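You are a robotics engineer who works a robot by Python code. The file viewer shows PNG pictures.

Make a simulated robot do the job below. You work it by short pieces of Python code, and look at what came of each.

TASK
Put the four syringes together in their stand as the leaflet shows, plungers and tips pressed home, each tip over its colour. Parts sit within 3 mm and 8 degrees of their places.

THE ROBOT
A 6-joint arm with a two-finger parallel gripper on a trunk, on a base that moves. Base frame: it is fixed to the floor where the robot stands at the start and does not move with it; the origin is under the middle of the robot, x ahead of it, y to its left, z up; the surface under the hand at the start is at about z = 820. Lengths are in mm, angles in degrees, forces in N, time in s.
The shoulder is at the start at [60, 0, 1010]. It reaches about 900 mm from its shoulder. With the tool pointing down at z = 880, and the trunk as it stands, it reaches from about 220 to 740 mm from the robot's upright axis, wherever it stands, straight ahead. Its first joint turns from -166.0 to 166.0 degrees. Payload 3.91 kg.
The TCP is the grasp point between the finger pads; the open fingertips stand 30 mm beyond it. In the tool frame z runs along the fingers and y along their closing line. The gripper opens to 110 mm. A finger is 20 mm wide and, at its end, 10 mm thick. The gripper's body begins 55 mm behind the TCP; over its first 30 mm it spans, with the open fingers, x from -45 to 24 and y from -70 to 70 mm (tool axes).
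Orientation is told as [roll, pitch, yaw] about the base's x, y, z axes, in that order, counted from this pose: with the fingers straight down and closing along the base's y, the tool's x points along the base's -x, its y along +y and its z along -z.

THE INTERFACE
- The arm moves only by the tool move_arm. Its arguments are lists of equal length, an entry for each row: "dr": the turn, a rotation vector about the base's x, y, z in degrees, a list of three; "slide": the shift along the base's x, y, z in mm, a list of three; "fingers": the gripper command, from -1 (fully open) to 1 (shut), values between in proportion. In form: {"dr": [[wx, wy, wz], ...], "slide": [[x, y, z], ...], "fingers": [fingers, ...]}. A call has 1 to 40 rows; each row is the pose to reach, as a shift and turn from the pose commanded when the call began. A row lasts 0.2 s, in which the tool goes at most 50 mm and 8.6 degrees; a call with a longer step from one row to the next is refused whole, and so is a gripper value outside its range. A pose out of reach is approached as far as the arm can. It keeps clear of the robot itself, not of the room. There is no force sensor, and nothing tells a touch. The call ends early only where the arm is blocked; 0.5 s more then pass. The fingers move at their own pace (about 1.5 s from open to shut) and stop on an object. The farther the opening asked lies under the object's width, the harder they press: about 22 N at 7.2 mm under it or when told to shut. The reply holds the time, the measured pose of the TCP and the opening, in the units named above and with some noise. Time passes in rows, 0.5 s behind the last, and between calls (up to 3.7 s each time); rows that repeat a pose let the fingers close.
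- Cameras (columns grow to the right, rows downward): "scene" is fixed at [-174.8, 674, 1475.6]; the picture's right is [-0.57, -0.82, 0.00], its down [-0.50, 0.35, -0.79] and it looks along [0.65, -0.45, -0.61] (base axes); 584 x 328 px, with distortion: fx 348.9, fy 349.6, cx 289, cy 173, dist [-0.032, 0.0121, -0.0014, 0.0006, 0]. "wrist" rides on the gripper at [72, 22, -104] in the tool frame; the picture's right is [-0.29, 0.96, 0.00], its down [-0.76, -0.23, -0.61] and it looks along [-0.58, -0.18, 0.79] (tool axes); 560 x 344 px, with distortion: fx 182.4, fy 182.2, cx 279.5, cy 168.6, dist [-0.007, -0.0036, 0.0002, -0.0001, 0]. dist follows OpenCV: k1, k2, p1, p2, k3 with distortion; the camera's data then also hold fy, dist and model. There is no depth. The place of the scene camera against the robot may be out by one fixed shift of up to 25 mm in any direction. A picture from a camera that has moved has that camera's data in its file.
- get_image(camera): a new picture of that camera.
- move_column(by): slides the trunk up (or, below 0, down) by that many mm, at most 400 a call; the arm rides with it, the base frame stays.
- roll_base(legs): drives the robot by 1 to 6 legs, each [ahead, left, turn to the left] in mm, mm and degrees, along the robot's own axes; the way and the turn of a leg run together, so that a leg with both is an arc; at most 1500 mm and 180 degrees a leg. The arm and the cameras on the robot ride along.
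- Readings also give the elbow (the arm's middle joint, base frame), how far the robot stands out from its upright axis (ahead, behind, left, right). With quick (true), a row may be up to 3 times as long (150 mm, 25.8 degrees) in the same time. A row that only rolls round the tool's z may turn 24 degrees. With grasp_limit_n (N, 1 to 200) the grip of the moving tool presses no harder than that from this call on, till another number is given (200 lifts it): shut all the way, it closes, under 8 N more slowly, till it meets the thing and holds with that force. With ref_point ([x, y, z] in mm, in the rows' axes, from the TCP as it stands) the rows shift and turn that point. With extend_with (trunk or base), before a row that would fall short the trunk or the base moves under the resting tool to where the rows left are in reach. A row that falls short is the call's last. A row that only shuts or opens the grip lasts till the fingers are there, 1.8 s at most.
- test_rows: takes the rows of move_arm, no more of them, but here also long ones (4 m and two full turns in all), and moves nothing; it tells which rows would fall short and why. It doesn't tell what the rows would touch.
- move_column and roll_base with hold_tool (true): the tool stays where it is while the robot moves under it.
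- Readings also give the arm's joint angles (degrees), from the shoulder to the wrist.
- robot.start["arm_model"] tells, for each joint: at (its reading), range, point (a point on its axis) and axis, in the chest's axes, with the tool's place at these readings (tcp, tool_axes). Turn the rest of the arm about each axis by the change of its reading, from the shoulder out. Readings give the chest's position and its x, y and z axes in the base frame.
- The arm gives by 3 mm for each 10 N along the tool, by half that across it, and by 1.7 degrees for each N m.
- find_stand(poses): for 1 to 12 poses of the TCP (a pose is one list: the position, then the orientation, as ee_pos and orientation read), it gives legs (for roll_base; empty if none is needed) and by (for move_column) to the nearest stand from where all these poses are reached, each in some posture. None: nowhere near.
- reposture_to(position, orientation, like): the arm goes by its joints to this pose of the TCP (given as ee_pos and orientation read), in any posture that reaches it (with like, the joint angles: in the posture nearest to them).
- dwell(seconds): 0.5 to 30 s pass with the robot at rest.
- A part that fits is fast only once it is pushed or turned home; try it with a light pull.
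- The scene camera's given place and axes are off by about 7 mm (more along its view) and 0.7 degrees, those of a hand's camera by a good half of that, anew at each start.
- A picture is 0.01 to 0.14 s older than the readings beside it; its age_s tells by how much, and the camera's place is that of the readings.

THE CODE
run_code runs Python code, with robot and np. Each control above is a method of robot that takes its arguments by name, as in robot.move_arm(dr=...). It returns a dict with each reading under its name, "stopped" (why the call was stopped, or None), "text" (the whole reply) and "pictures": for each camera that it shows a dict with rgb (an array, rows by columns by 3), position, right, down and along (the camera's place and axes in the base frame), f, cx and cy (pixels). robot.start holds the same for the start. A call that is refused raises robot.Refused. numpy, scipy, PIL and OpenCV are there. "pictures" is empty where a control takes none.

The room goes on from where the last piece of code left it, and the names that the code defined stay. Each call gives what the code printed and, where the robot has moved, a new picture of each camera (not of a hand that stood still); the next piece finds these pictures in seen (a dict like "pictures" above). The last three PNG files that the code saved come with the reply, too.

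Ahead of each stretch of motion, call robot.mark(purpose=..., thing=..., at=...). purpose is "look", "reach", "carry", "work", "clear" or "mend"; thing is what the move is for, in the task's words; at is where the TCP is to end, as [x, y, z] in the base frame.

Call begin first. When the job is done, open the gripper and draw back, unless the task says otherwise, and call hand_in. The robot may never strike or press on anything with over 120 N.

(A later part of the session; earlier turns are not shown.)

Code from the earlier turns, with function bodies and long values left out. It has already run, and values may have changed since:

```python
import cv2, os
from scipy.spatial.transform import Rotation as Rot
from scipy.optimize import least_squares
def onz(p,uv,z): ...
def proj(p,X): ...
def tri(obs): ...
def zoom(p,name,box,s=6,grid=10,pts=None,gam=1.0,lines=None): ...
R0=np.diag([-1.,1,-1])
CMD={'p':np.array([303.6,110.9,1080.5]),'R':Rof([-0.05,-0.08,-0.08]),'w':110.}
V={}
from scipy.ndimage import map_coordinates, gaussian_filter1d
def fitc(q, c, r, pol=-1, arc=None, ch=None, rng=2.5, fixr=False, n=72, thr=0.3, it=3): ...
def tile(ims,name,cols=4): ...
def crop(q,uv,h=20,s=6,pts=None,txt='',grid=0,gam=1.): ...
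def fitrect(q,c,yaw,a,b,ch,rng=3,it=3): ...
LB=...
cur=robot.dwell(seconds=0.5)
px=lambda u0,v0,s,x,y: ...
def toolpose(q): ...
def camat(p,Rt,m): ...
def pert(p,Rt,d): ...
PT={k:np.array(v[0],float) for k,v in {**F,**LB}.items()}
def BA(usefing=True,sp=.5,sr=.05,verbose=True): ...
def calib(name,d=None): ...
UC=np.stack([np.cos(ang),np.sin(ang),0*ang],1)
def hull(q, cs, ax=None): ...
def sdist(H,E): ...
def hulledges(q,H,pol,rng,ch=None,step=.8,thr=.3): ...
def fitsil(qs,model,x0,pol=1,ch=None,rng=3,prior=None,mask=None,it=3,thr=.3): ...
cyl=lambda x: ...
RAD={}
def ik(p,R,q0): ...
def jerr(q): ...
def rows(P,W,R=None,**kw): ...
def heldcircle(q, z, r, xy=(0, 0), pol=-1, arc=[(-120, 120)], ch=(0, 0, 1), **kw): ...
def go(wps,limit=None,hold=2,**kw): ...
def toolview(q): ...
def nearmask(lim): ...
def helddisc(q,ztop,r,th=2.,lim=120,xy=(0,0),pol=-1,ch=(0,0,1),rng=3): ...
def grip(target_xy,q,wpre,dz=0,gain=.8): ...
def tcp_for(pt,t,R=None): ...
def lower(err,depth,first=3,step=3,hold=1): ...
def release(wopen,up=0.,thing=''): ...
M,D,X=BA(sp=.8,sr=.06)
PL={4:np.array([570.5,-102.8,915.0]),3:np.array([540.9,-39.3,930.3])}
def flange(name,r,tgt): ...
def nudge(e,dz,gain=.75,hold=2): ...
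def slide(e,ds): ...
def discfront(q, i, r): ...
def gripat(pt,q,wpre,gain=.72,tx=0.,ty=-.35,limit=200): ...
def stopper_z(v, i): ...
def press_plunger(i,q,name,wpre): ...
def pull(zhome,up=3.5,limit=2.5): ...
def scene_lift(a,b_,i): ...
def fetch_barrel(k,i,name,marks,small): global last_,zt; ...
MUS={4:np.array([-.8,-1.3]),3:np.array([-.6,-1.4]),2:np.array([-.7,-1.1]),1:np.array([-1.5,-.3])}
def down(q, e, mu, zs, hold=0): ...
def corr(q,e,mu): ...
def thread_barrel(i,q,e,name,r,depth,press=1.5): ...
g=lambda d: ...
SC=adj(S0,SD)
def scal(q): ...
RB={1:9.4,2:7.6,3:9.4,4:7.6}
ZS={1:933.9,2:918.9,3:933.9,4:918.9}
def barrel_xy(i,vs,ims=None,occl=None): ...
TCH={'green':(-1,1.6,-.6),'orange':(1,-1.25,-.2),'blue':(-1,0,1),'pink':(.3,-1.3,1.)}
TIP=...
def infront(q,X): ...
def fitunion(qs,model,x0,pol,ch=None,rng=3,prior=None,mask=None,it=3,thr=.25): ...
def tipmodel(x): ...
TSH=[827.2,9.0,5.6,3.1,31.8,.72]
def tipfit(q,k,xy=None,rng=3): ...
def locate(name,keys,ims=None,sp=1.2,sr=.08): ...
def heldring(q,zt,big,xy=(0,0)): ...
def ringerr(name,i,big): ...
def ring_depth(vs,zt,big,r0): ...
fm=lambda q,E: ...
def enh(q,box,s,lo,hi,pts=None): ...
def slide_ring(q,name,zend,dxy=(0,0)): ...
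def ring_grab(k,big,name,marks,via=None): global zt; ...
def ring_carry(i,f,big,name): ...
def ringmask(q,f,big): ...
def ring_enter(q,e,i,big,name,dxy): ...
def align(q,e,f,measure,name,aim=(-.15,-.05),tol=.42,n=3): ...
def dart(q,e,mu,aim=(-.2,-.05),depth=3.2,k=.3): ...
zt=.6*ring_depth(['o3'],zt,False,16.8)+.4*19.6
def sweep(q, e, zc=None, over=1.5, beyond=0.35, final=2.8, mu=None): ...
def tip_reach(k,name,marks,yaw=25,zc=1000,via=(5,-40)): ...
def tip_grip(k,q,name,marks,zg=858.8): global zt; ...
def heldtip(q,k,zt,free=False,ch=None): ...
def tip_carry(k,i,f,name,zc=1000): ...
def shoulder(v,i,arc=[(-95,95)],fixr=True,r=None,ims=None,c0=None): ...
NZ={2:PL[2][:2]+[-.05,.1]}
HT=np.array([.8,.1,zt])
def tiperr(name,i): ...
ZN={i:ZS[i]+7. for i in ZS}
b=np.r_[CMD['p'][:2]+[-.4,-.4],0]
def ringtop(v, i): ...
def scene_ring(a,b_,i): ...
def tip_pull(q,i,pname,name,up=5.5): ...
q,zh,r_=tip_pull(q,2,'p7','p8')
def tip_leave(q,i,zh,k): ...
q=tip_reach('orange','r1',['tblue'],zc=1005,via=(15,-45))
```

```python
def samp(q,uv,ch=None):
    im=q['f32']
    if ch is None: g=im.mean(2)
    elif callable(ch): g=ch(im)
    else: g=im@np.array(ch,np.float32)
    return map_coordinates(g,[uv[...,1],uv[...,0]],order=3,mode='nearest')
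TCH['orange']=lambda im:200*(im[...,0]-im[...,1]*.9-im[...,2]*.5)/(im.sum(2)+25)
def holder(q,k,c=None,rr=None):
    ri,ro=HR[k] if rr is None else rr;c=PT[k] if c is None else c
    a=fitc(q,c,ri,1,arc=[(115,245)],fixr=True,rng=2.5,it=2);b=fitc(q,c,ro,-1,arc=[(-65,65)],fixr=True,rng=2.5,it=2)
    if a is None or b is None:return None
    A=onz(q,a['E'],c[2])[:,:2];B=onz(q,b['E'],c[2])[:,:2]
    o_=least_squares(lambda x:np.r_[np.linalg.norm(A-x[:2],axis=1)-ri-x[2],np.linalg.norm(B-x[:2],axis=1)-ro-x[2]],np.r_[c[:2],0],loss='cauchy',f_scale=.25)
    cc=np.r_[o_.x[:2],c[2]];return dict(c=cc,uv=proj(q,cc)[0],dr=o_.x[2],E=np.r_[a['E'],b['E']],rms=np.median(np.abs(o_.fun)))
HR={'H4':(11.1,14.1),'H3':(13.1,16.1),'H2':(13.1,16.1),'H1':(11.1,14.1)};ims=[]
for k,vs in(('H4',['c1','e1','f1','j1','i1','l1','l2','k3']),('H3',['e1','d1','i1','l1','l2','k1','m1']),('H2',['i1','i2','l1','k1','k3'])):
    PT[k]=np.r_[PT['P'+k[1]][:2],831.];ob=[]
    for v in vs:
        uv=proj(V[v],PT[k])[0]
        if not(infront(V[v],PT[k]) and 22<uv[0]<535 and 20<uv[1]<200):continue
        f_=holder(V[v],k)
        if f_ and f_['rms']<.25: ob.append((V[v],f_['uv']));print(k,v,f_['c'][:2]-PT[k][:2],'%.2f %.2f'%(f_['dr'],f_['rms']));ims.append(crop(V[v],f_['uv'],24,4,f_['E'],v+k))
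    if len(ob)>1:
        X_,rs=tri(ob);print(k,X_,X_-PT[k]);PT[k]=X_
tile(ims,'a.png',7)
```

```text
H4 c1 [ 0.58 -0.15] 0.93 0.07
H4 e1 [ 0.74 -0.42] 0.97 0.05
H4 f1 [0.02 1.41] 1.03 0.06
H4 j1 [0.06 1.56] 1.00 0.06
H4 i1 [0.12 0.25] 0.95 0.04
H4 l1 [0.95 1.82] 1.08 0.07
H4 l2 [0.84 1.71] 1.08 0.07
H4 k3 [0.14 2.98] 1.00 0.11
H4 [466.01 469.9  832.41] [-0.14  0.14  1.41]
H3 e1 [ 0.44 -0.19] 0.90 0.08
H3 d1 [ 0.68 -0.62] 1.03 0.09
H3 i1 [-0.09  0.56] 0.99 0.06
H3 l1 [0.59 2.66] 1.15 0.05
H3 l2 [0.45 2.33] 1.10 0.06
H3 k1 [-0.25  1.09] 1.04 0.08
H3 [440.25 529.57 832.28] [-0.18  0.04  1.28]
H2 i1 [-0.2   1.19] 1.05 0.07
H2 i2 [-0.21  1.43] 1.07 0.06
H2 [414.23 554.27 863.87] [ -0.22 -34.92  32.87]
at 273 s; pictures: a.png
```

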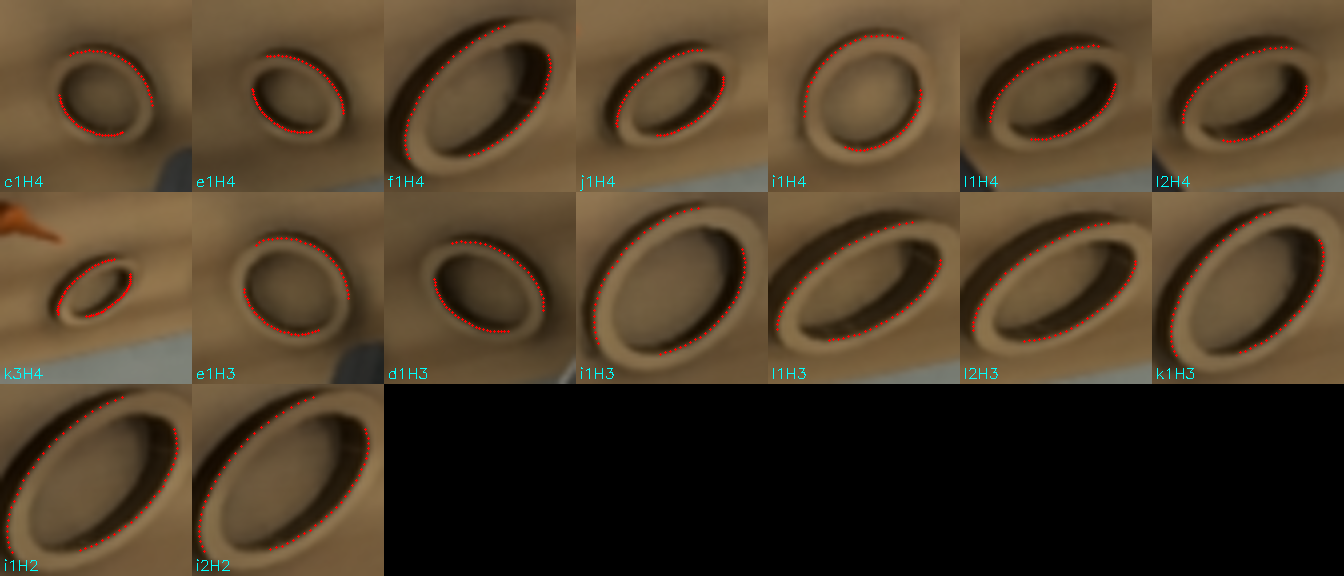

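```python
HR={'H4':(12.0,15.0),'H3':(14.0,17.0),'H2':(14.0,17.0),'H1':(12.0,15.0)}
for k in HR: PT[k]=np.r_[PT['P'+k[1]][:2]+[-.16,.09],832.35]
def locate(name,keys,ims=None,sp=1.2,sr=.08):
    q=calib(name);ob={}
    for k in keys:
        c=PT[k];uv=proj(q,c)[0]
        if not(infront(q,c) and 12<uv[0]<548 and 12<uv[1]<(200 if 130<uv[0]<440 else 300)):continue
        try:
            if k[0]=='L':
                f=fitrect(q,c,24.9,11.3,25.2,LB[k][1])
                if f is None or f['rms']>.2 or abs(f['x'][3]-11.3)>.8 or abs(f['x'][4]-25.2)>.9:continue
            elif k[0]=='t':
                x,E,e=tipfit(q,k[1:])
                if e>.3 or len(E)<25:continue
                f=dict(uv=proj(q,np.r_[x,838.])[0],E=E)
            elif k[0]=='H':
                f=holder(q,k)
                if f is None or f['rms']>.2 or abs(f['dr'])>.3 or len(f['E'])<40:continue
            else:
                f=fitc(q,c,RAD[k],-1,arc=None if k[0]=='r' else [(-120,120)],ch=(0,0,1),rng=3)
                if f is None or f['rms']>.2 or abs(f['r']-RAD[k])>.5:continue
        except Exception as ex: continue
        ob[k]=f['uv']
        if ims is not None: ims.append(crop(q,f['uv'],20,4,f['E'],k))
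    tp=toolpose(q)
    if ob:
        sg=np.array([[{'t':.25,'H':.15}.get(k[0],.1)]*2 for k in ob])
        g=lambda d:((proj(camat(*pert(*tp,d),M),np.array([PT[k] for k in ob]))-np.array(list(ob.values())))/sg).ravel()
        d=least_squares(lambda d:np.r_[g(d),d[:3]/sp,d[3:]/sr],np.zeros(6),loss='soft_l1').x;rms=np.sqrt(np.mean(g(d)**2))
    else: d=np.zeros(6);rms=-1
    calib(name,d);q['obs']=ob
    print(name,'true',q['tp'],Rot.from_matrix(q['tR']@R0).as_euler('xyz',degrees=True),'true-cmd',q['tp']-q['cmd'][0],'marks',list(ob),'rms %.2f'%rms)
    return q
HK=list(HR)
q=locate('r1',['tblue','torange']+HK)
q=tip_grip('orange',q,'r2',['tblue']+HK)
f=heldtip(q,'orange',zt);print('expected',q['tR'].T@(np.r_[TIP['orange'],827.2]-q['tp']));zoom(q,'b.png',(240,115,310,180),10,10,f['E'],gam=.7)
assert 9.5<cur['gripper_width']<12
q=tip_carry('orange',3,f,'r3',zc=1008)
f3=heldtip(q,'orange',zt)
def nozzle_view(q,i,f):
    pts=np.r_[proj(q,np.r_[PL[i][:2],ZS[i]]+RB[i]*UC[::4]),proj(q,np.r_[PL[i][:2],ZN[i]]+2*UC[::10]),proj(q,np.r_[PL[i][:2],ZS[i]])]
    tile([enh(q,(250,105,300,170),14,20,130),enh(q,(250,105,300,170),14,20,130,np.r_[pts,f['E']])],'a.png')
nozzle_view(q,3,f3)
for v in('n4','n9','o3','o4','p3','p4','p8','r3'):print(v,shoulder(v,3,arc=[(-60,60)])['c'][:2]-PL[3][:2])
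```

```text
r1 true [446.97 404.48 862.02] [ 0.09  0.1  25.2 ] true-cmd [ 0.23 -0.11 -0.48] marks ['tblue', 'torange', 'H4', 'H3', 'H2'] rms 0.76
cmd [445.5  403.83 859.13] [ 0.  0. 25.] read [444.5, 403.5, 860.0] [0.0, 0.4, 25.2] w 10.8 t 274.2 
r2 true [444.89 402.11 859.55] [-0.06  0.39 25.11] true-cmd [-0.61 -1.72  0.42] marks ['tblue', 'H3', 'H2'] rms 0.43
zt 32.35376194109574
  tip [-0.87  0.27] lean deg [ 3.2  -0.65] [] rms 0.09 47
expected [-1.04  0.96 32.35]
cmd [540.68 -38.47 991.85] [ 0.  0. 25.] read [539.0, -40.0, 993.6] [0.0, 0.4, 25.2] w 10.8 t 278.4 
r3 true [540.37 -39.92 993.26] [ 0.11  0.39 25.2 ] true-cmd [-0.31 -1.45  1.41] marks ['Lpink', 'Lgreen', 'Lor', 'Lblue'] rms 0.14
  tip [-1.28  0.07] lean deg [ 2.76 -1.63] [] rms 0.19 52
n4 [-0.14 -0.28]
n9 [-0.25 -0.19]
o3 [-0.71 -0.32]
o4 [-0.9  -0.26]
p3 [-0.59 -0.16]
p4 [-0.64 -0.  ]
p8 [-1.   -0.34]
r3 [ 0.08 -0.86]
at 278 s; pictures: scene, wrist, b.png, a.png
```

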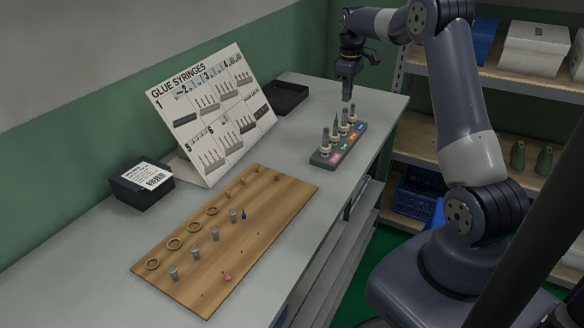

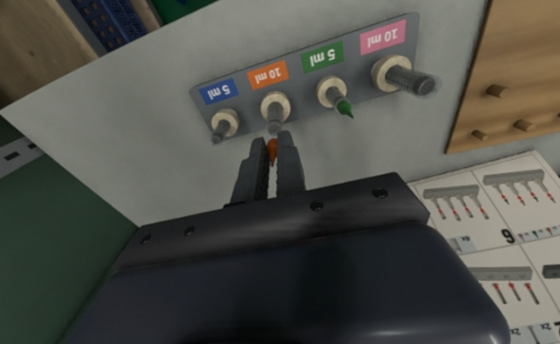

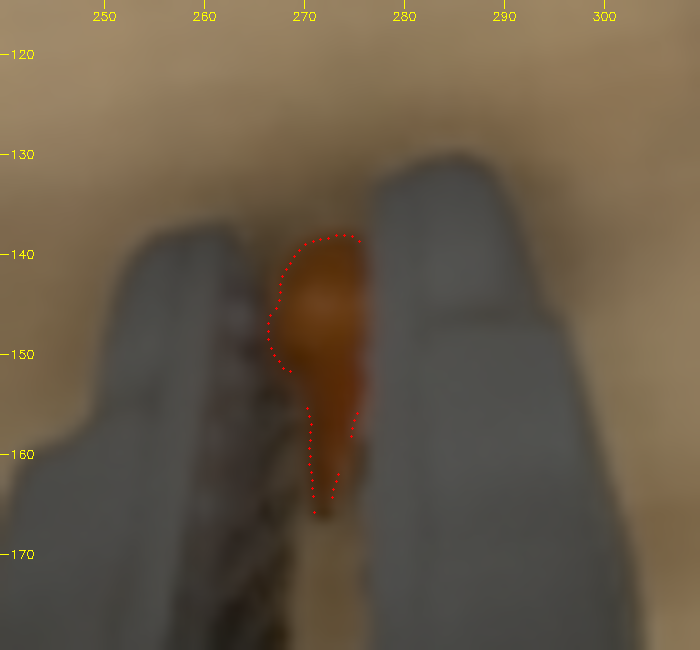

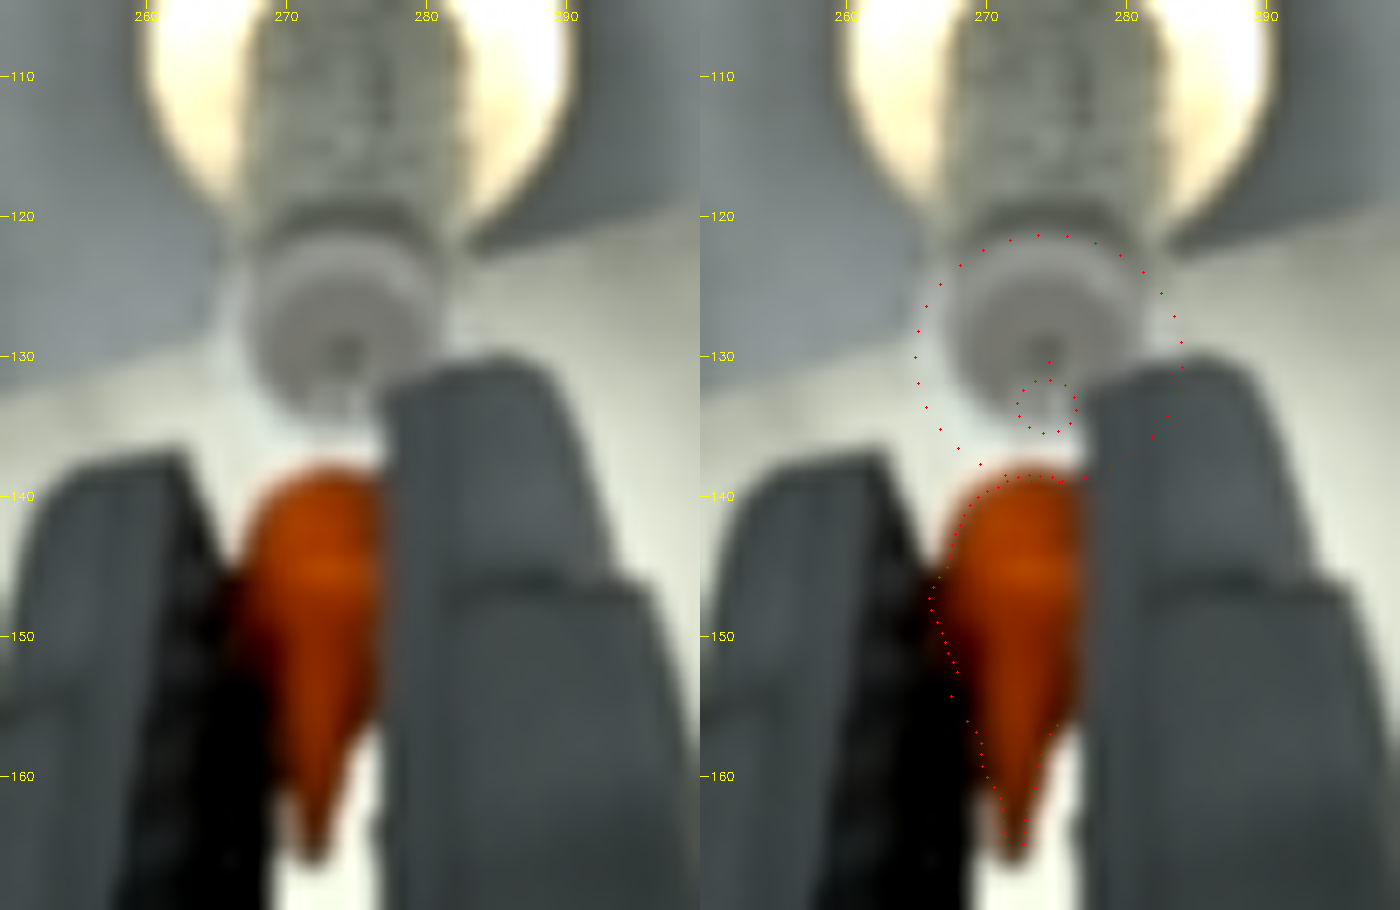

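```python
def heldtip2(q,zt,ch=(0,.3,.7)):
    T=toolview(q)
    def model(x):
        a=np.array([-x[0],x[1],-zt]);ax=np.array([-x[2],0,1.]);_,h1,r1,r2,h2,r3=TSH
        return [[(a,r1),(a+ax*h1,r1)],[(a+ax*h1,r2),(a+ax*h2,r3)]]
    mk=lambda qq,E,x:((E[:,1]<142.5)&(E[:,0]<275.3))|((E[:,1]>160.5)&(E[:,0]>269.5)&(E[:,0]<275.5))
    x,Es,e=fitunion([T],model,[0,0,0],1,ch,rng=2.5,mask=mk,prior=[9,9,.05],thr=.2)
    print('  tip',x[:2],'lean %.2f'%np.degrees(x[2]),'rms %.2f'%e,len(Es[0]));return dict(t=np.r_[x[:2],zt],E=Es[0])
heldtip2(V['p3'],31.34);f=heldtip2(q,zt)
HT=np.r_[f['t'][0],.6*f['t'][1],zt];NZ[3]=PL[3][:2]+[-.35,-.4]
def tip_sink(q,i,name):
    e=q['tp']+q['tR']@HT-np.r_[NZ[i],ZN[i]];print(e);assert np.linalg.norm(e[:2])<5
    now=(q['tp']-q['cmd'][0])[:2];z0=q['tp'][2]-e[2]
    down(q,e,.25*now+.75*MUS[i],[z0+h for h in(14,10,6.5,4,2.7)],hold=1)
    return tiperr(name,i)
q,e=tip_sink(q,3,'r4')
tile([enh(q,(250,105,300,175),12,20,130)],'a.png')
```

```text
tip [0.89 0.34] lean -0.19 rms 0.07 29
  tip [-0.68 -0.14] lean 1.06 rms 0.09 26
[ 0.27  0.16 20.01]
cmd [540.57 -38.65 975.56] [ 0.  0. 25.] read [539.2, -40.1, 975.3] [0.1, 0.4, 25.2] w 10.8 t 279.8 
r4 true [540.78 -38.88 975.28] [-0.01  0.41 25.18] true-cmd [ 0.21 -0.23 -0.27] marks ['Lpink', 'Lgreen', 'Lor', 'Lblue'] rms 0.21
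  hub bottom err [0.71 1.13 2.03]
at 280 s; pictures: scene, wrist, a.png
```

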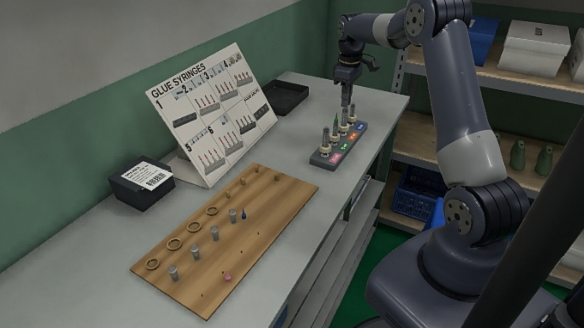

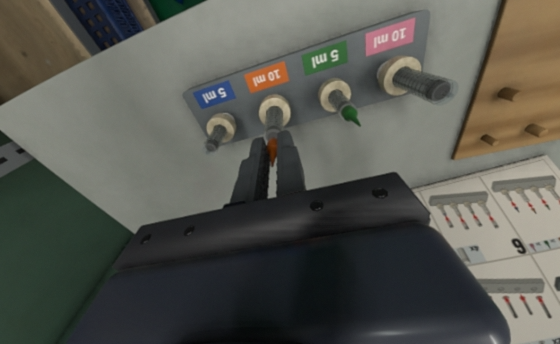

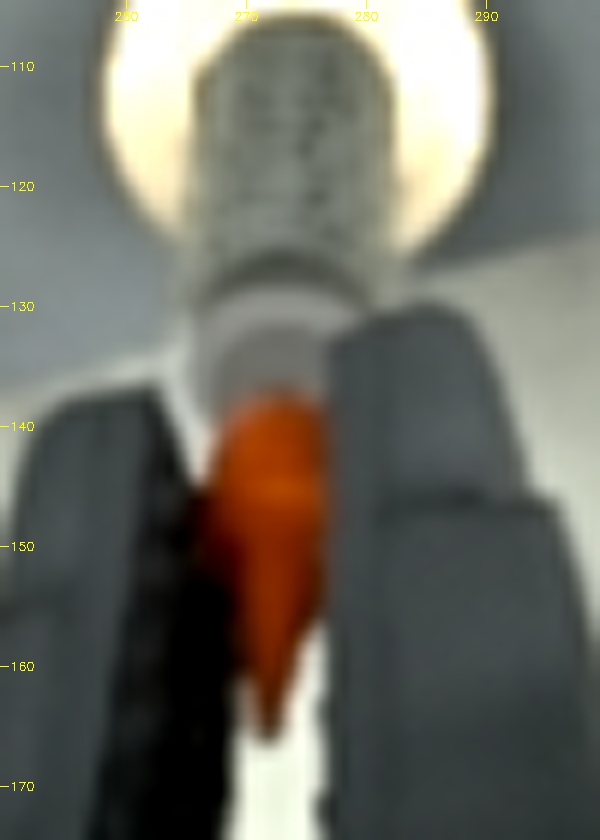

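```python
import inspect
robot.mark(purpose='work',thing='orange tip',at=[*NZ[3],ZS[3]+zt])
sweep(q,e,over=1.3,beyond=.3,final=3.3,mu=MUS[3])
q,e=tiperr('r5',3)
print(CMD['p'])
tile([enh(V[v],(250,95,300,175),10,20,160) for v in('r4','r5')],'a.png')
```

```text
cmd [539.95 -39.69 969.96] [ 0.  0. 25.] read [539.0, -41.4, 972.2] [0.0, 0.2, 25.1] w 10.8 t 281.0 
r5 true [539.69 -40.28 971.33] [-0.    0.21 25.21] true-cmd [-0.26 -0.59  1.38] marks ['Lpink', 'Lgreen', 'Lor', 'Lblue'] rms 0.11
  hub bottom err [-0.29 -0.22 -1.92]
[539.95 -39.69 969.96]
at 281 s; pictures: scene, wrist, a.png
```

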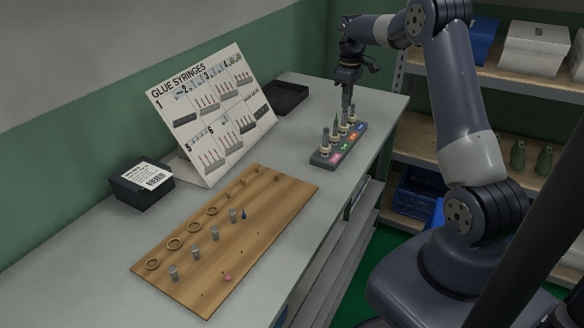

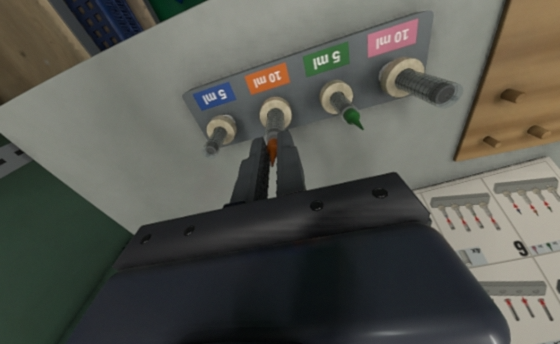

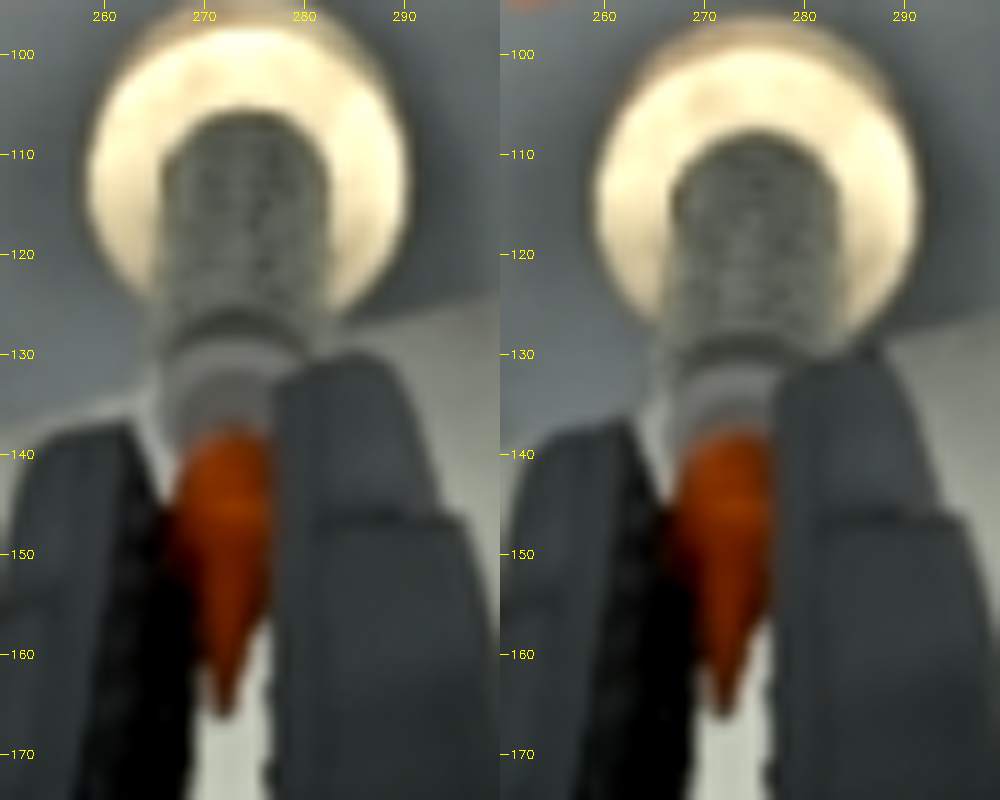

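```python
b=CMD['p'].copy()
rows([np.r_[b[:2],z] for z in(967.5,965,962.5,960.2,960.2)],[0]*5)
q,e=tiperr('r6',3)
tile([enh(V[v],(250,95,300,175),10,20,160) for v in('r5','r6')],'a.png')
```

```text
cmd [539.95 -39.69 960.2 ] [ 0.  0. 25.] read [538.5, -41.3, 965.4] [-0.1, 0.1, 25.1] w 10.8 t 282.0 
r6 true [539.58 -40.09 965.5 ] [-0.18  0.03 25.18] true-cmd [-0.37 -0.41  5.3 ] marks ['Lpink', 'Lgreen', 'Lor', 'Lblue'] rms 0.19
  hub bottom err [-0.26 -0.08 -7.75]
at 282 s; pictures: scene, wrist, a.png
```

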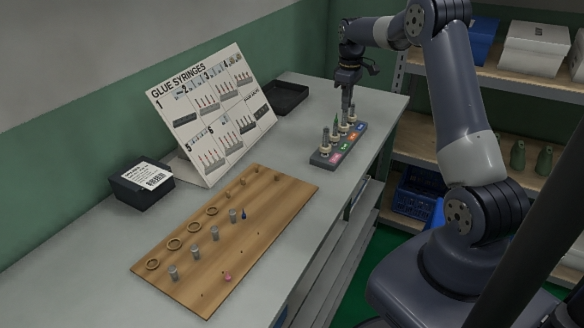

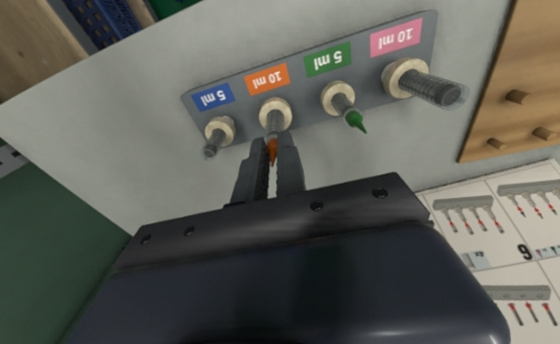

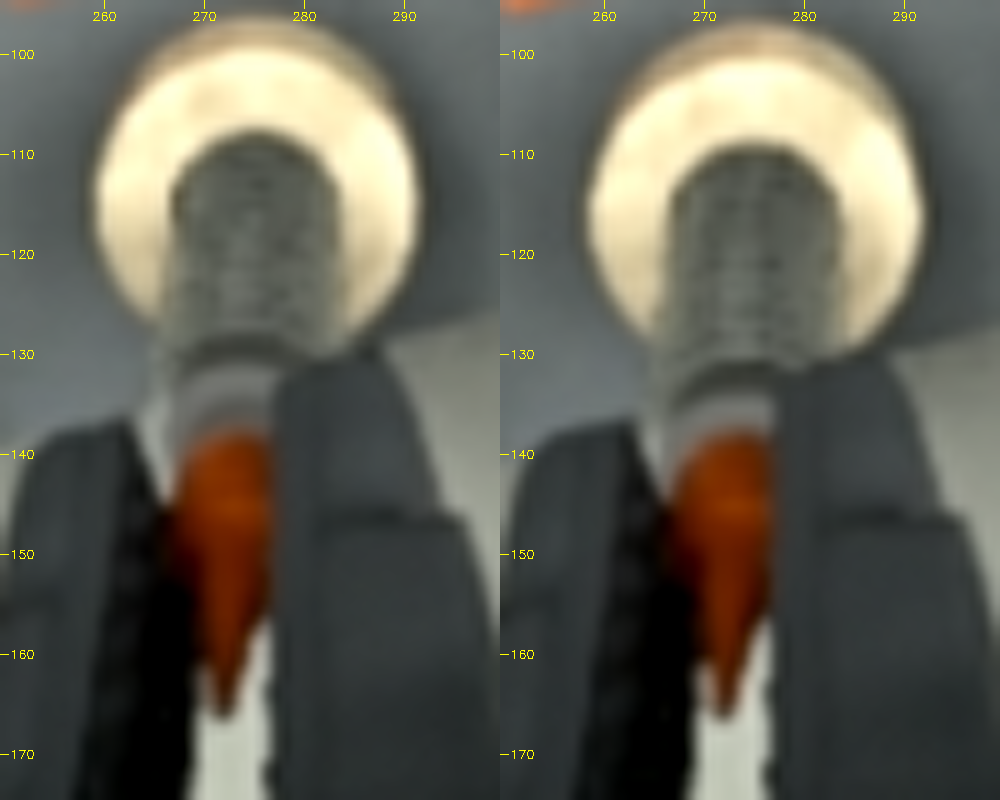

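```python
q,zh,r_=tip_pull(q,3,'r6','r7')
print(zh,r_)
```

```text
cmd [539.95 -39.69 971.  ] [ 0.  0. 25.] read [538.6, -41.9, 971.4] [0.0, 0.3, 25.1] w 10.8 t 283.1 
r7 true [539.65 -40.22 969.49] [-0.01  0.24 25.17] true-cmd [-0.3  -0.54 -1.51] marks ['Lpink', 'Lgreen', 'Lor', 'Lblue'] rms 0.17
  hub bottom err [-0.33 -0.17 -3.77]
hand rose 3.99 ring (np.float64(871.0773804998406), np.float64(18.57759148375509)) (np.float64(876.2425151821176), np.float64(18.927540852850687))
scene ring rise px 1.02
965.4994842668578 1.0174458960251336
at 283 s; pictures: scene, wrist, b.png, a.png
```

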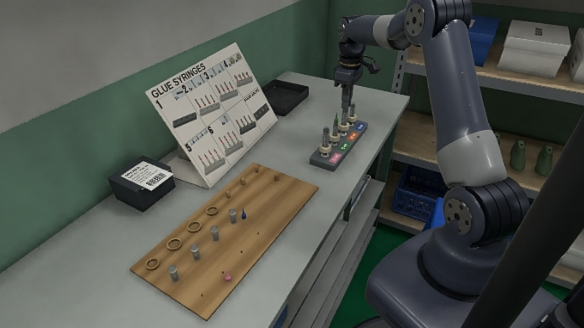

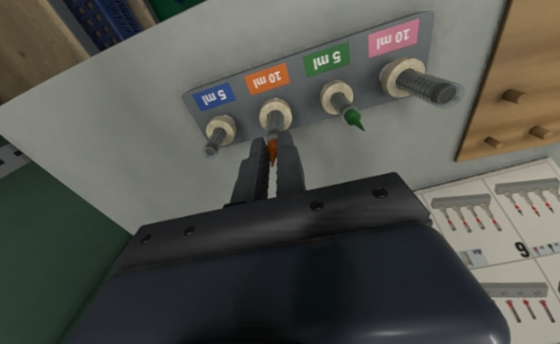

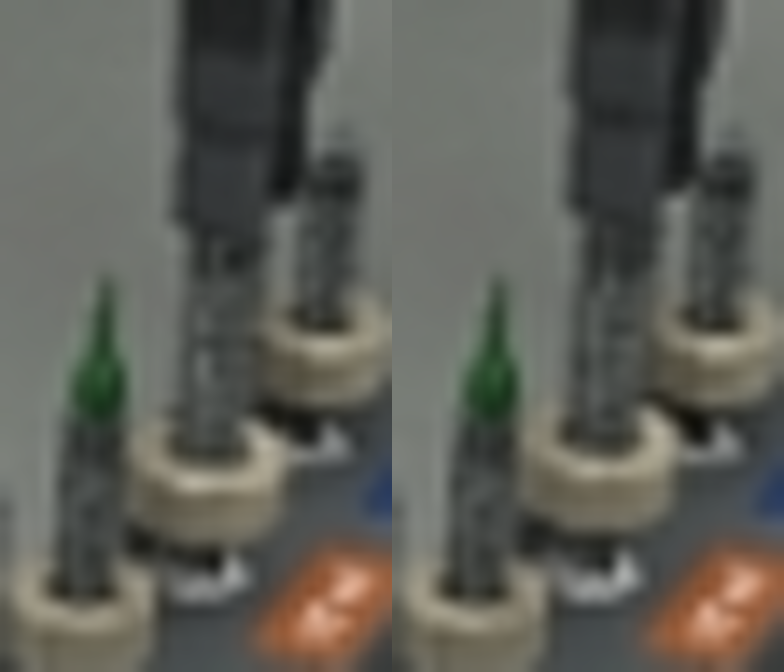

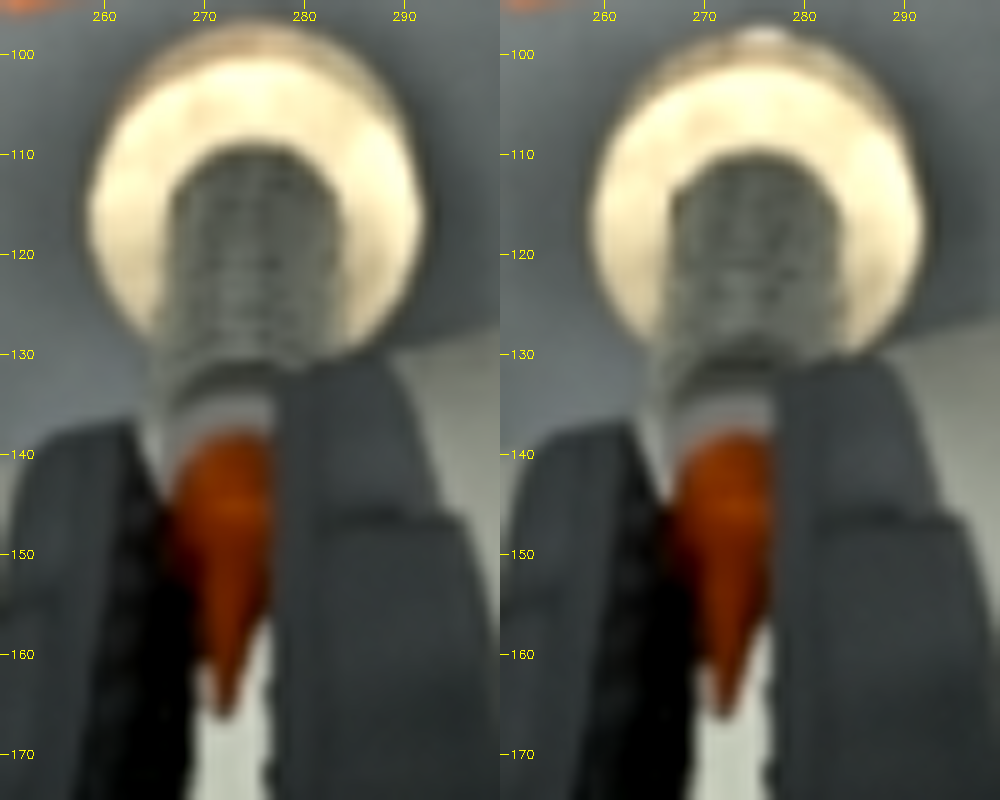

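```python
tip_leave(q,3,zh,'orange')
q=tip_reach('blue','s1',HK,yaw=70,zc=1012)
print(TIP)
```

```text
cmd [540.52 -39.03 965.5 ] [ 0.  0. 25.] read [538.1, -40.7, 965.2] [0.2, 0.2, 25.1] w 25.7 t 284.9 
cmd [402.33 414.69 862.5 ] [ 0.  0. 70.] read [400.5, 412.1, 863.6] [-0.2, 0.1, 69.9] w 25.7 t 289.6 
s1 true [400.42 412.34 862.81] [-0.13  0.04 69.85] true-cmd [-1.92 -2.35  0.31] marks ['tblue'] rms 0.12
in tool [-1.16  0.05 35.61]
{'green': array([430.65, 227.06]), 'orange': array([445.24, 403.3 ]), 'blue': array([400.83, 413.39]), 'pink': array([259.31, 530.33])}
at 290 s; pictures: scene, wrist, a.png
```

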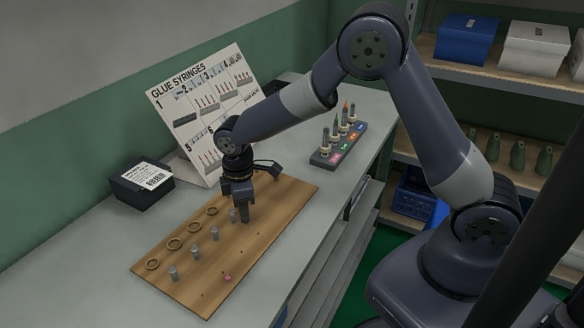

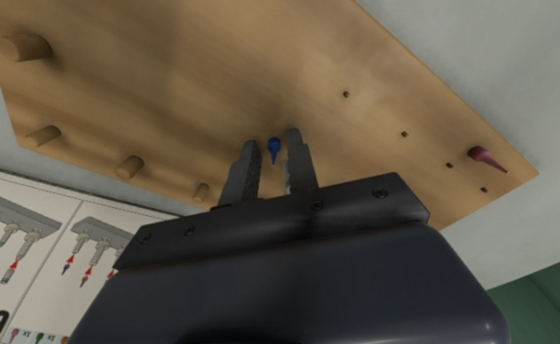

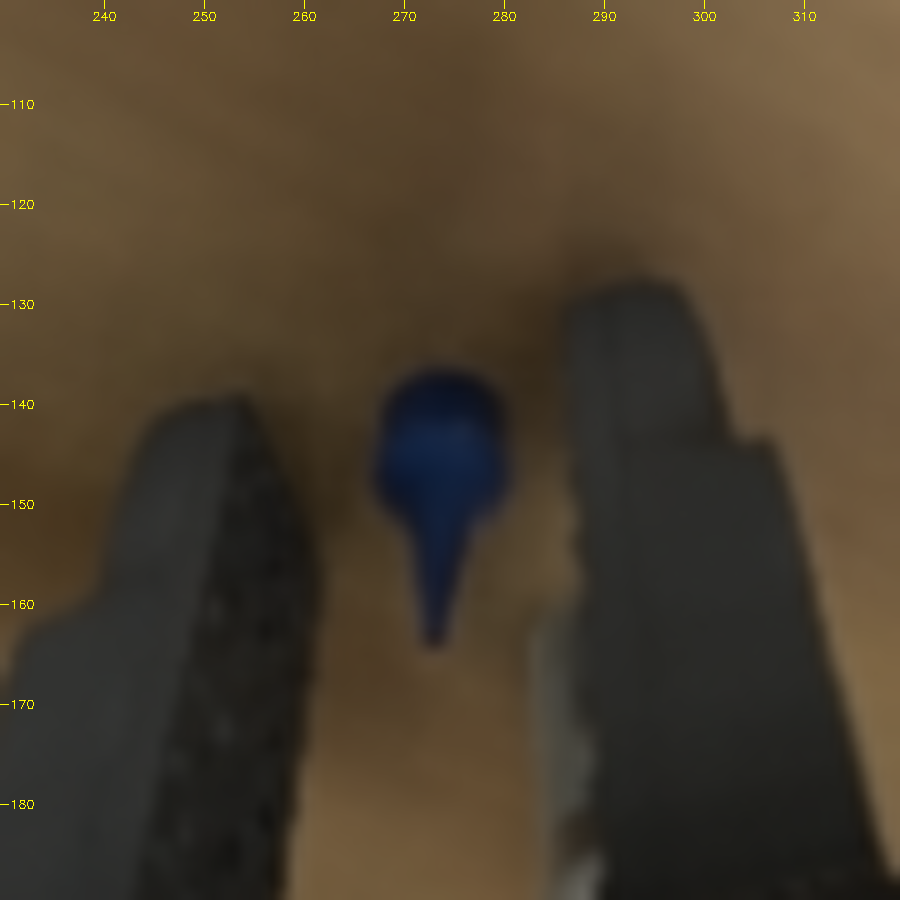

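```python
q=tip_grip('blue',q,'s2',HK)
print(q['read'])
f=heldtip(q,'blue',zt); print(f['t'])
f2=heldtip2(q,zt)
for v in('s1','s2'):
    x,E,er=tipfit(V[v],'pink');print(v,x,er,len(E))
tile([enh(V[v],(250,115,300,175),10,0,110) for v in('s1','s2')],'a.png')
```

```text
cmd [402.56 415.46 858.58] [ 0.  0. 70.] read [400.9, 413.4, 858.9] [0.0, 0.3, 69.9] w 10.9 t 291.3 
s2 true [402.11 413.7  857.85] [-0.13  0.24 69.98] true-cmd [-0.45 -1.75 -0.73] marks [] rms -1.00
zt 30.650748288650448
(array([400.9, 413.4, 858.9]), array([ 0. ,  0.3, 69.9]))
  tip [1.17 0.57] lean deg [ 0.33 -2.08] [] rms 0.11 56
[ 1.17  0.57 30.65]
  tip [1.35 0.47] lean 2.98 rms 0.10 21
s1 [258.33 530.95] 0.1969618661938135 129
s2 [259.98 528.3 ] 0.104092199571165 133
at 291 s; pictures: scene, wrist, a.png
```

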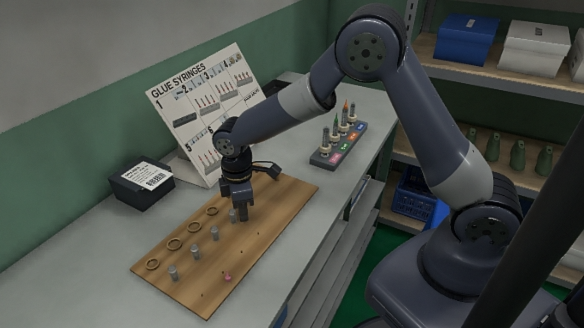

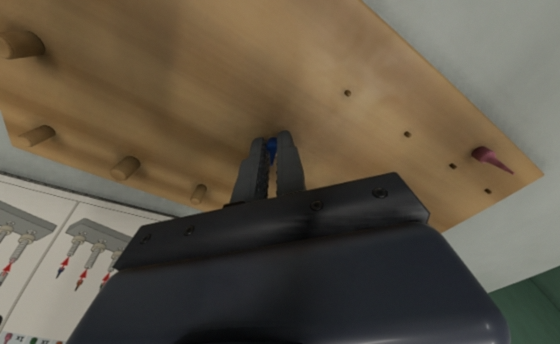

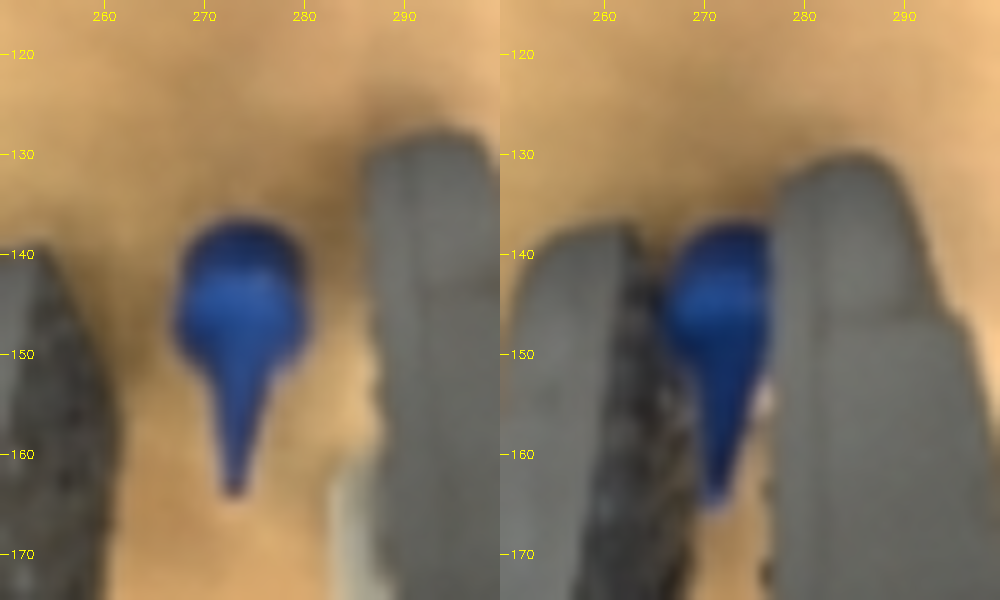

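```python
def relmove(a,b,box=None,z=827.2):
    # refine the pose of view b against view a from the board's texture and pins
    A=V[a];B=V[b]
    ga=cv2.GaussianBlur(np.asarray(A['rgb'],np.float32).mean(2),(0,0),.8);gb=cv2.GaussianBlur(np.asarray(B['rgb'],np.float32).mean(2),(0,0),.8)
    hp=lambda g:np.log(g+5)-cv2.GaussianBlur(np.log(g+5),(0,0),5)
    ga,gb=hp(ga),hp(gb)
    U=np.array([(u,v) for u0,v0,u1,v1 in box for u in range(u0,u1,1) for v in range(v0,v1,1)],float)
    Pw=np.array([onz(A,u,z) for u in U]).reshape(-1,3)
    from scipy.ndimage import map_coordinates as mc
    ia=mc(ga,U.T[::-1],order=1);tp=toolpose(B)
    def g(d):
        uv=proj(camat(*pert(*tp,d),M),Pw);return (mc(gb,uv.T[::-1],order=3,prefilter=False)-ia)/.03
    o=least_squares(lambda d:np.r_[g(d),d[:3]/3,d[3:]/.05],np.zeros(6),diff_step=None,x_scale=[1,1,1,.1,.1,.1],loss='soft_l1')
    return pert(*tp,o.x)[0],o.x,np.sqrt(np.mean(g(o.x)**2))
print(V['s1'].keys())
p,d,r=relmove('s1','s2',[(335,84,356,104),(394,124,414,144),(440,156,459,174),(474,180,494,198),(340,20,390,70),(400,60,440,110),(480,120,540,200),(10,100,40,160),(80,160,120,200)])
print(p,d,r,V['s1']['tp'])
fa=heldtip(V['s2'],'blue',31.5,free=True);print(fa['t'])
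T=toolview(V['s1'])
def model(x):
    a=np.array([-x[0],x[1],-x[2]]);ax=np.array([0,0,1.]);_,h1,r1,r2,h2,r3=TSH
    return [[(a,r1),(a+ax*h1,r1)],[(a+ax*h1,r2),(a+ax*h2,r3)]]
print(fitunion([T],model,[-1.16,0,35.6],-1,TCH['blue'])[::2])
```

```text
dict_keys(['position', 'right', 'down', 'along', 'f', 'cx', 'cy', 'fy', 'dist', 'model', 'age_s', 'rgb', 'f32', 'cmd', 'read', 'w', 'cur', 'S', 'raw', 'tp', 'tR', 'obs'])
[401.55 413.9  859.23] [-0.56  0.2   1.38  0.04  0.06 -0.09] 0.5564778 [400.42 412.34 862.81]
  tip [-0.51 -0.18] lean deg [-0.91 -2.39] [34.13] rms 0.11 57
[-0.51 -0.18 34.13]
(array([-2.15, -0.37, 37.53]), np.float64(0.09670318805834822))
at 291 s; pictures: none, as the robot has not moved
```

```python
zt=31.8
f=heldtip(V['s2'],'blue',zt)
q=tip_carry('blue',4,f,'s3',zc=1015)
f=heldtip2(q,zt);f1=heldtip(q,'blue',zt)
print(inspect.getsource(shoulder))
nozzle_view(q,4,f)
print(shoulder(q,4,arc=[(-60,60)]))
```

```text
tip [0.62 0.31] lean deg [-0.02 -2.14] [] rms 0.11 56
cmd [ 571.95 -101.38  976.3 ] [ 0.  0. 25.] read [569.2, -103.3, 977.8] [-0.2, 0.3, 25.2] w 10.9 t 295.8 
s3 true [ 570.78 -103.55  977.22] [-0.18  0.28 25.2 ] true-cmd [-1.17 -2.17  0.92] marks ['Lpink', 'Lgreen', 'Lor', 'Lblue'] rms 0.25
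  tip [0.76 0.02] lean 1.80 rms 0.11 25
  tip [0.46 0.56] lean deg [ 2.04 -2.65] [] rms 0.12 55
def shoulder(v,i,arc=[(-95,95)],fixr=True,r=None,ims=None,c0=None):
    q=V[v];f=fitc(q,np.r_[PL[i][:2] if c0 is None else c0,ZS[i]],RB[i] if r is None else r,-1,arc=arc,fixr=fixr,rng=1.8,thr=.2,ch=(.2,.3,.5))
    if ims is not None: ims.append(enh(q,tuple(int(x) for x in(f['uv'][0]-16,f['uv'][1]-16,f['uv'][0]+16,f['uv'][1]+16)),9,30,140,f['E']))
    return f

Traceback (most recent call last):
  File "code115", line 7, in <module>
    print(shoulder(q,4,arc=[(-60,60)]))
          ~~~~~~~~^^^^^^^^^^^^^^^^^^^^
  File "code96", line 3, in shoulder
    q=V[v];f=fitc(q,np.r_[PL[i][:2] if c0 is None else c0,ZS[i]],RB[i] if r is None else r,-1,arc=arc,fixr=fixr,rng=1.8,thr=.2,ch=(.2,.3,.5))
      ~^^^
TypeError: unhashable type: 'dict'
at 296 s; pictures: scene, wrist, a.png
```

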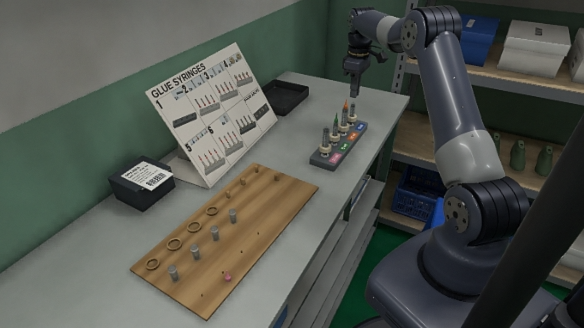

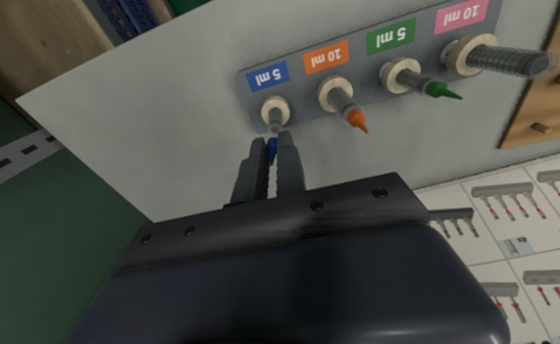

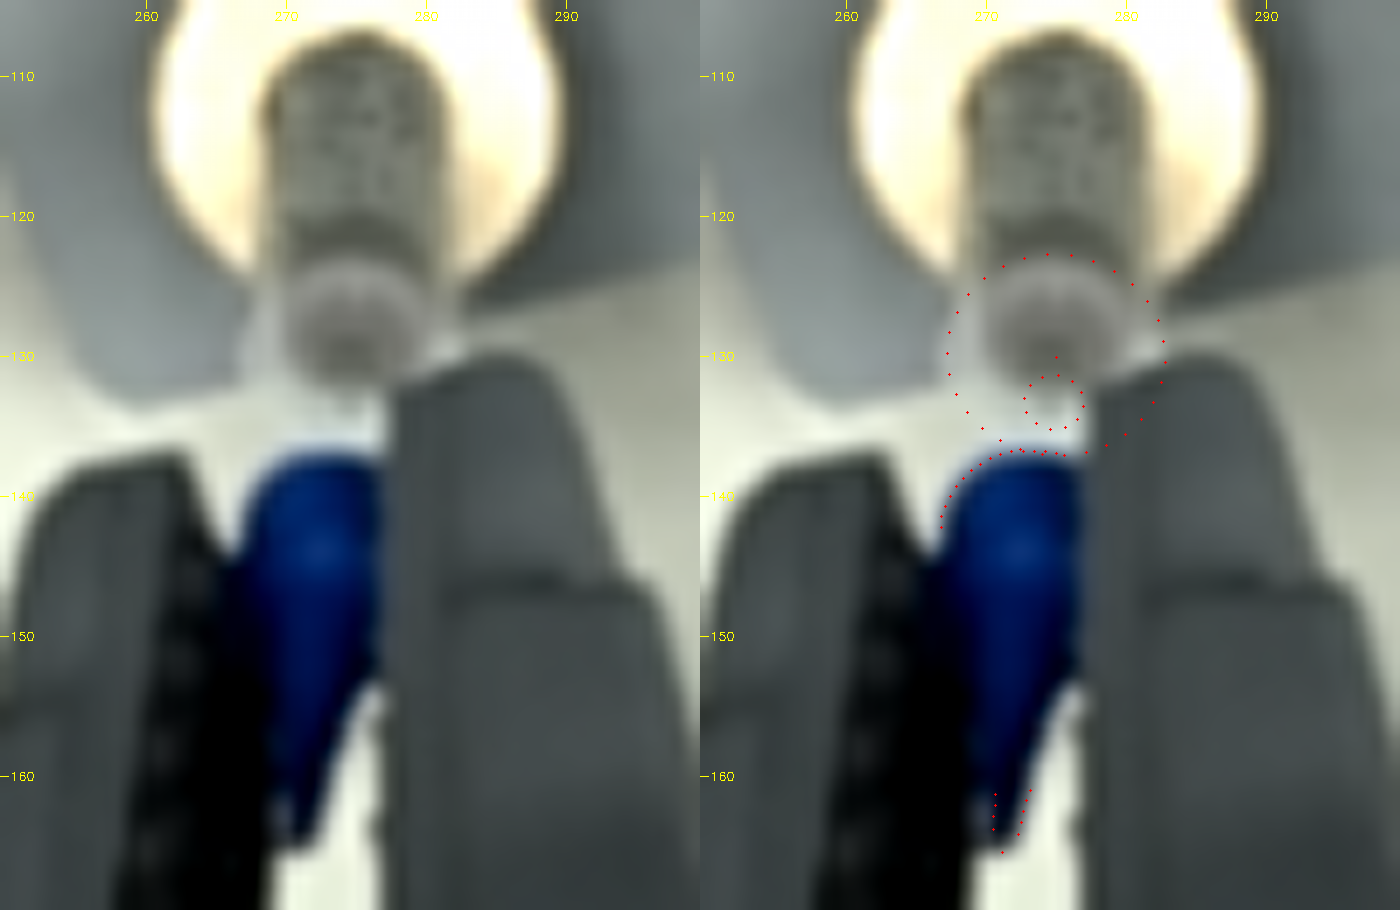

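```python
for v in ('s3','r7','r4','r3'):
    if v not in V: continue
    for arc in ([(-60,60)],[(-45,45)]):
        try:
            s_=shoulder(v,4,arc=arc);print(v,{k:(np.round(x,2) if k!='E' else len(x)) for k,x in s_.items()}, (s_['c'][:2]-PL[4][:2]) if 'c' in s_ else '')
        except Exception as ex: print(v,ex)
```

```text
s3 {'c': array([ 571.06, -103.53,  918.9 ]), 'r': np.float64(7.6), 'uv': array([274.3 , 130.42]), 'E': 22, 'rms': np.float64(0.12), 'n': np.int64(22)} [ 0.47 -0.59]
s3 {'c': array([ 571.08, -103.32,  918.9 ]), 'r': np.float64(7.6), 'uv': array([274.5 , 130.46]), 'E': 18, 'rms': np.float64(0.1), 'n': np.int64(18)} [ 0.49 -0.38]
r7 {'c': array([ 570.46, -103.24,  918.9 ]), 'r': np.float64(7.6), 'uv': array([208.37, 152.83]), 'E': 21, 'rms': np.float64(0.15), 'n': np.int64(21)} [-0.13 -0.3 ]
r7 {'c': array([ 570.48, -103.19,  918.9 ]), 'r': np.float64(7.6), 'uv': array([208.43, 152.86]), 'E': 20, 'rms': np.float64(0.1), 'n': np.int64(20)} [-0.11 -0.25]
r4 {'c': array([ 570.67, -102.9 ,  918.9 ]), 'r': np.float64(7.6), 'uv': array([209.12, 149.11]), 'E': 19, 'rms': np.float64(0.11), 'n': np.int64(19)} [0.08 0.05]
r4 {'c': array([ 570.68, -102.91,  918.9 ]), 'r': np.float64(7.6), 'uv': array([209.11, 149.11]), 'E': 19, 'rms': np.float64(0.1), 'n': np.int64(19)} [0.09 0.03]
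r3 {'c': array([ 570.5 , -103.32,  918.9 ]), 'r': np.float64(7.6), 'uv': array([214.5 , 141.15]), 'E': 20, 'rms': np.float64(0.12), 'n': np.int64(20)} [-0.1  -0.38]
r3 {'c': array([ 570.55, -103.2 ,  918.9 ]), 'r': np.float64(7.6), 'uv': array([214.61, 141.2 ]), 'E': 19, 'rms': np.float64(0.1), 'n': np.int64(19)} [-0.05 -0.25]
at 296 s; pictures: none, as the robot has not moved
```

```python
NZ[4]=PL[4][:2]+[.2,-.33]
HT=np.r_[.68,.05,zt]
q,e=tip_sink(q,4,'s4')
nozzle_view(q,4,f)
print(shoulder('s4',4,arc=[(-45,45)])['c'][:2]-PL[4][:2])
```

```text
[-0.74 -0.68 19.52]
cmd [ 572.48 -101.19  960.  ] [ 0.  0. 25.] read [570.4, -102.3, 960.6] [-0.2, 0.3, 25.2] w 10.9 t 297.2 
s4 true [ 571.43 -100.96  960.57] [-0.22  0.24 25.22] true-cmd [-1.05  0.23  0.58] marks ['Lpink', 'Lgreen', 'Lor', 'Lblue'] rms 0.40
  hub bottom err [-0.06  1.9   2.88]
[ 0.31 -0.4 ]
at 297 s; pictures: scene, wrist, a.png
```

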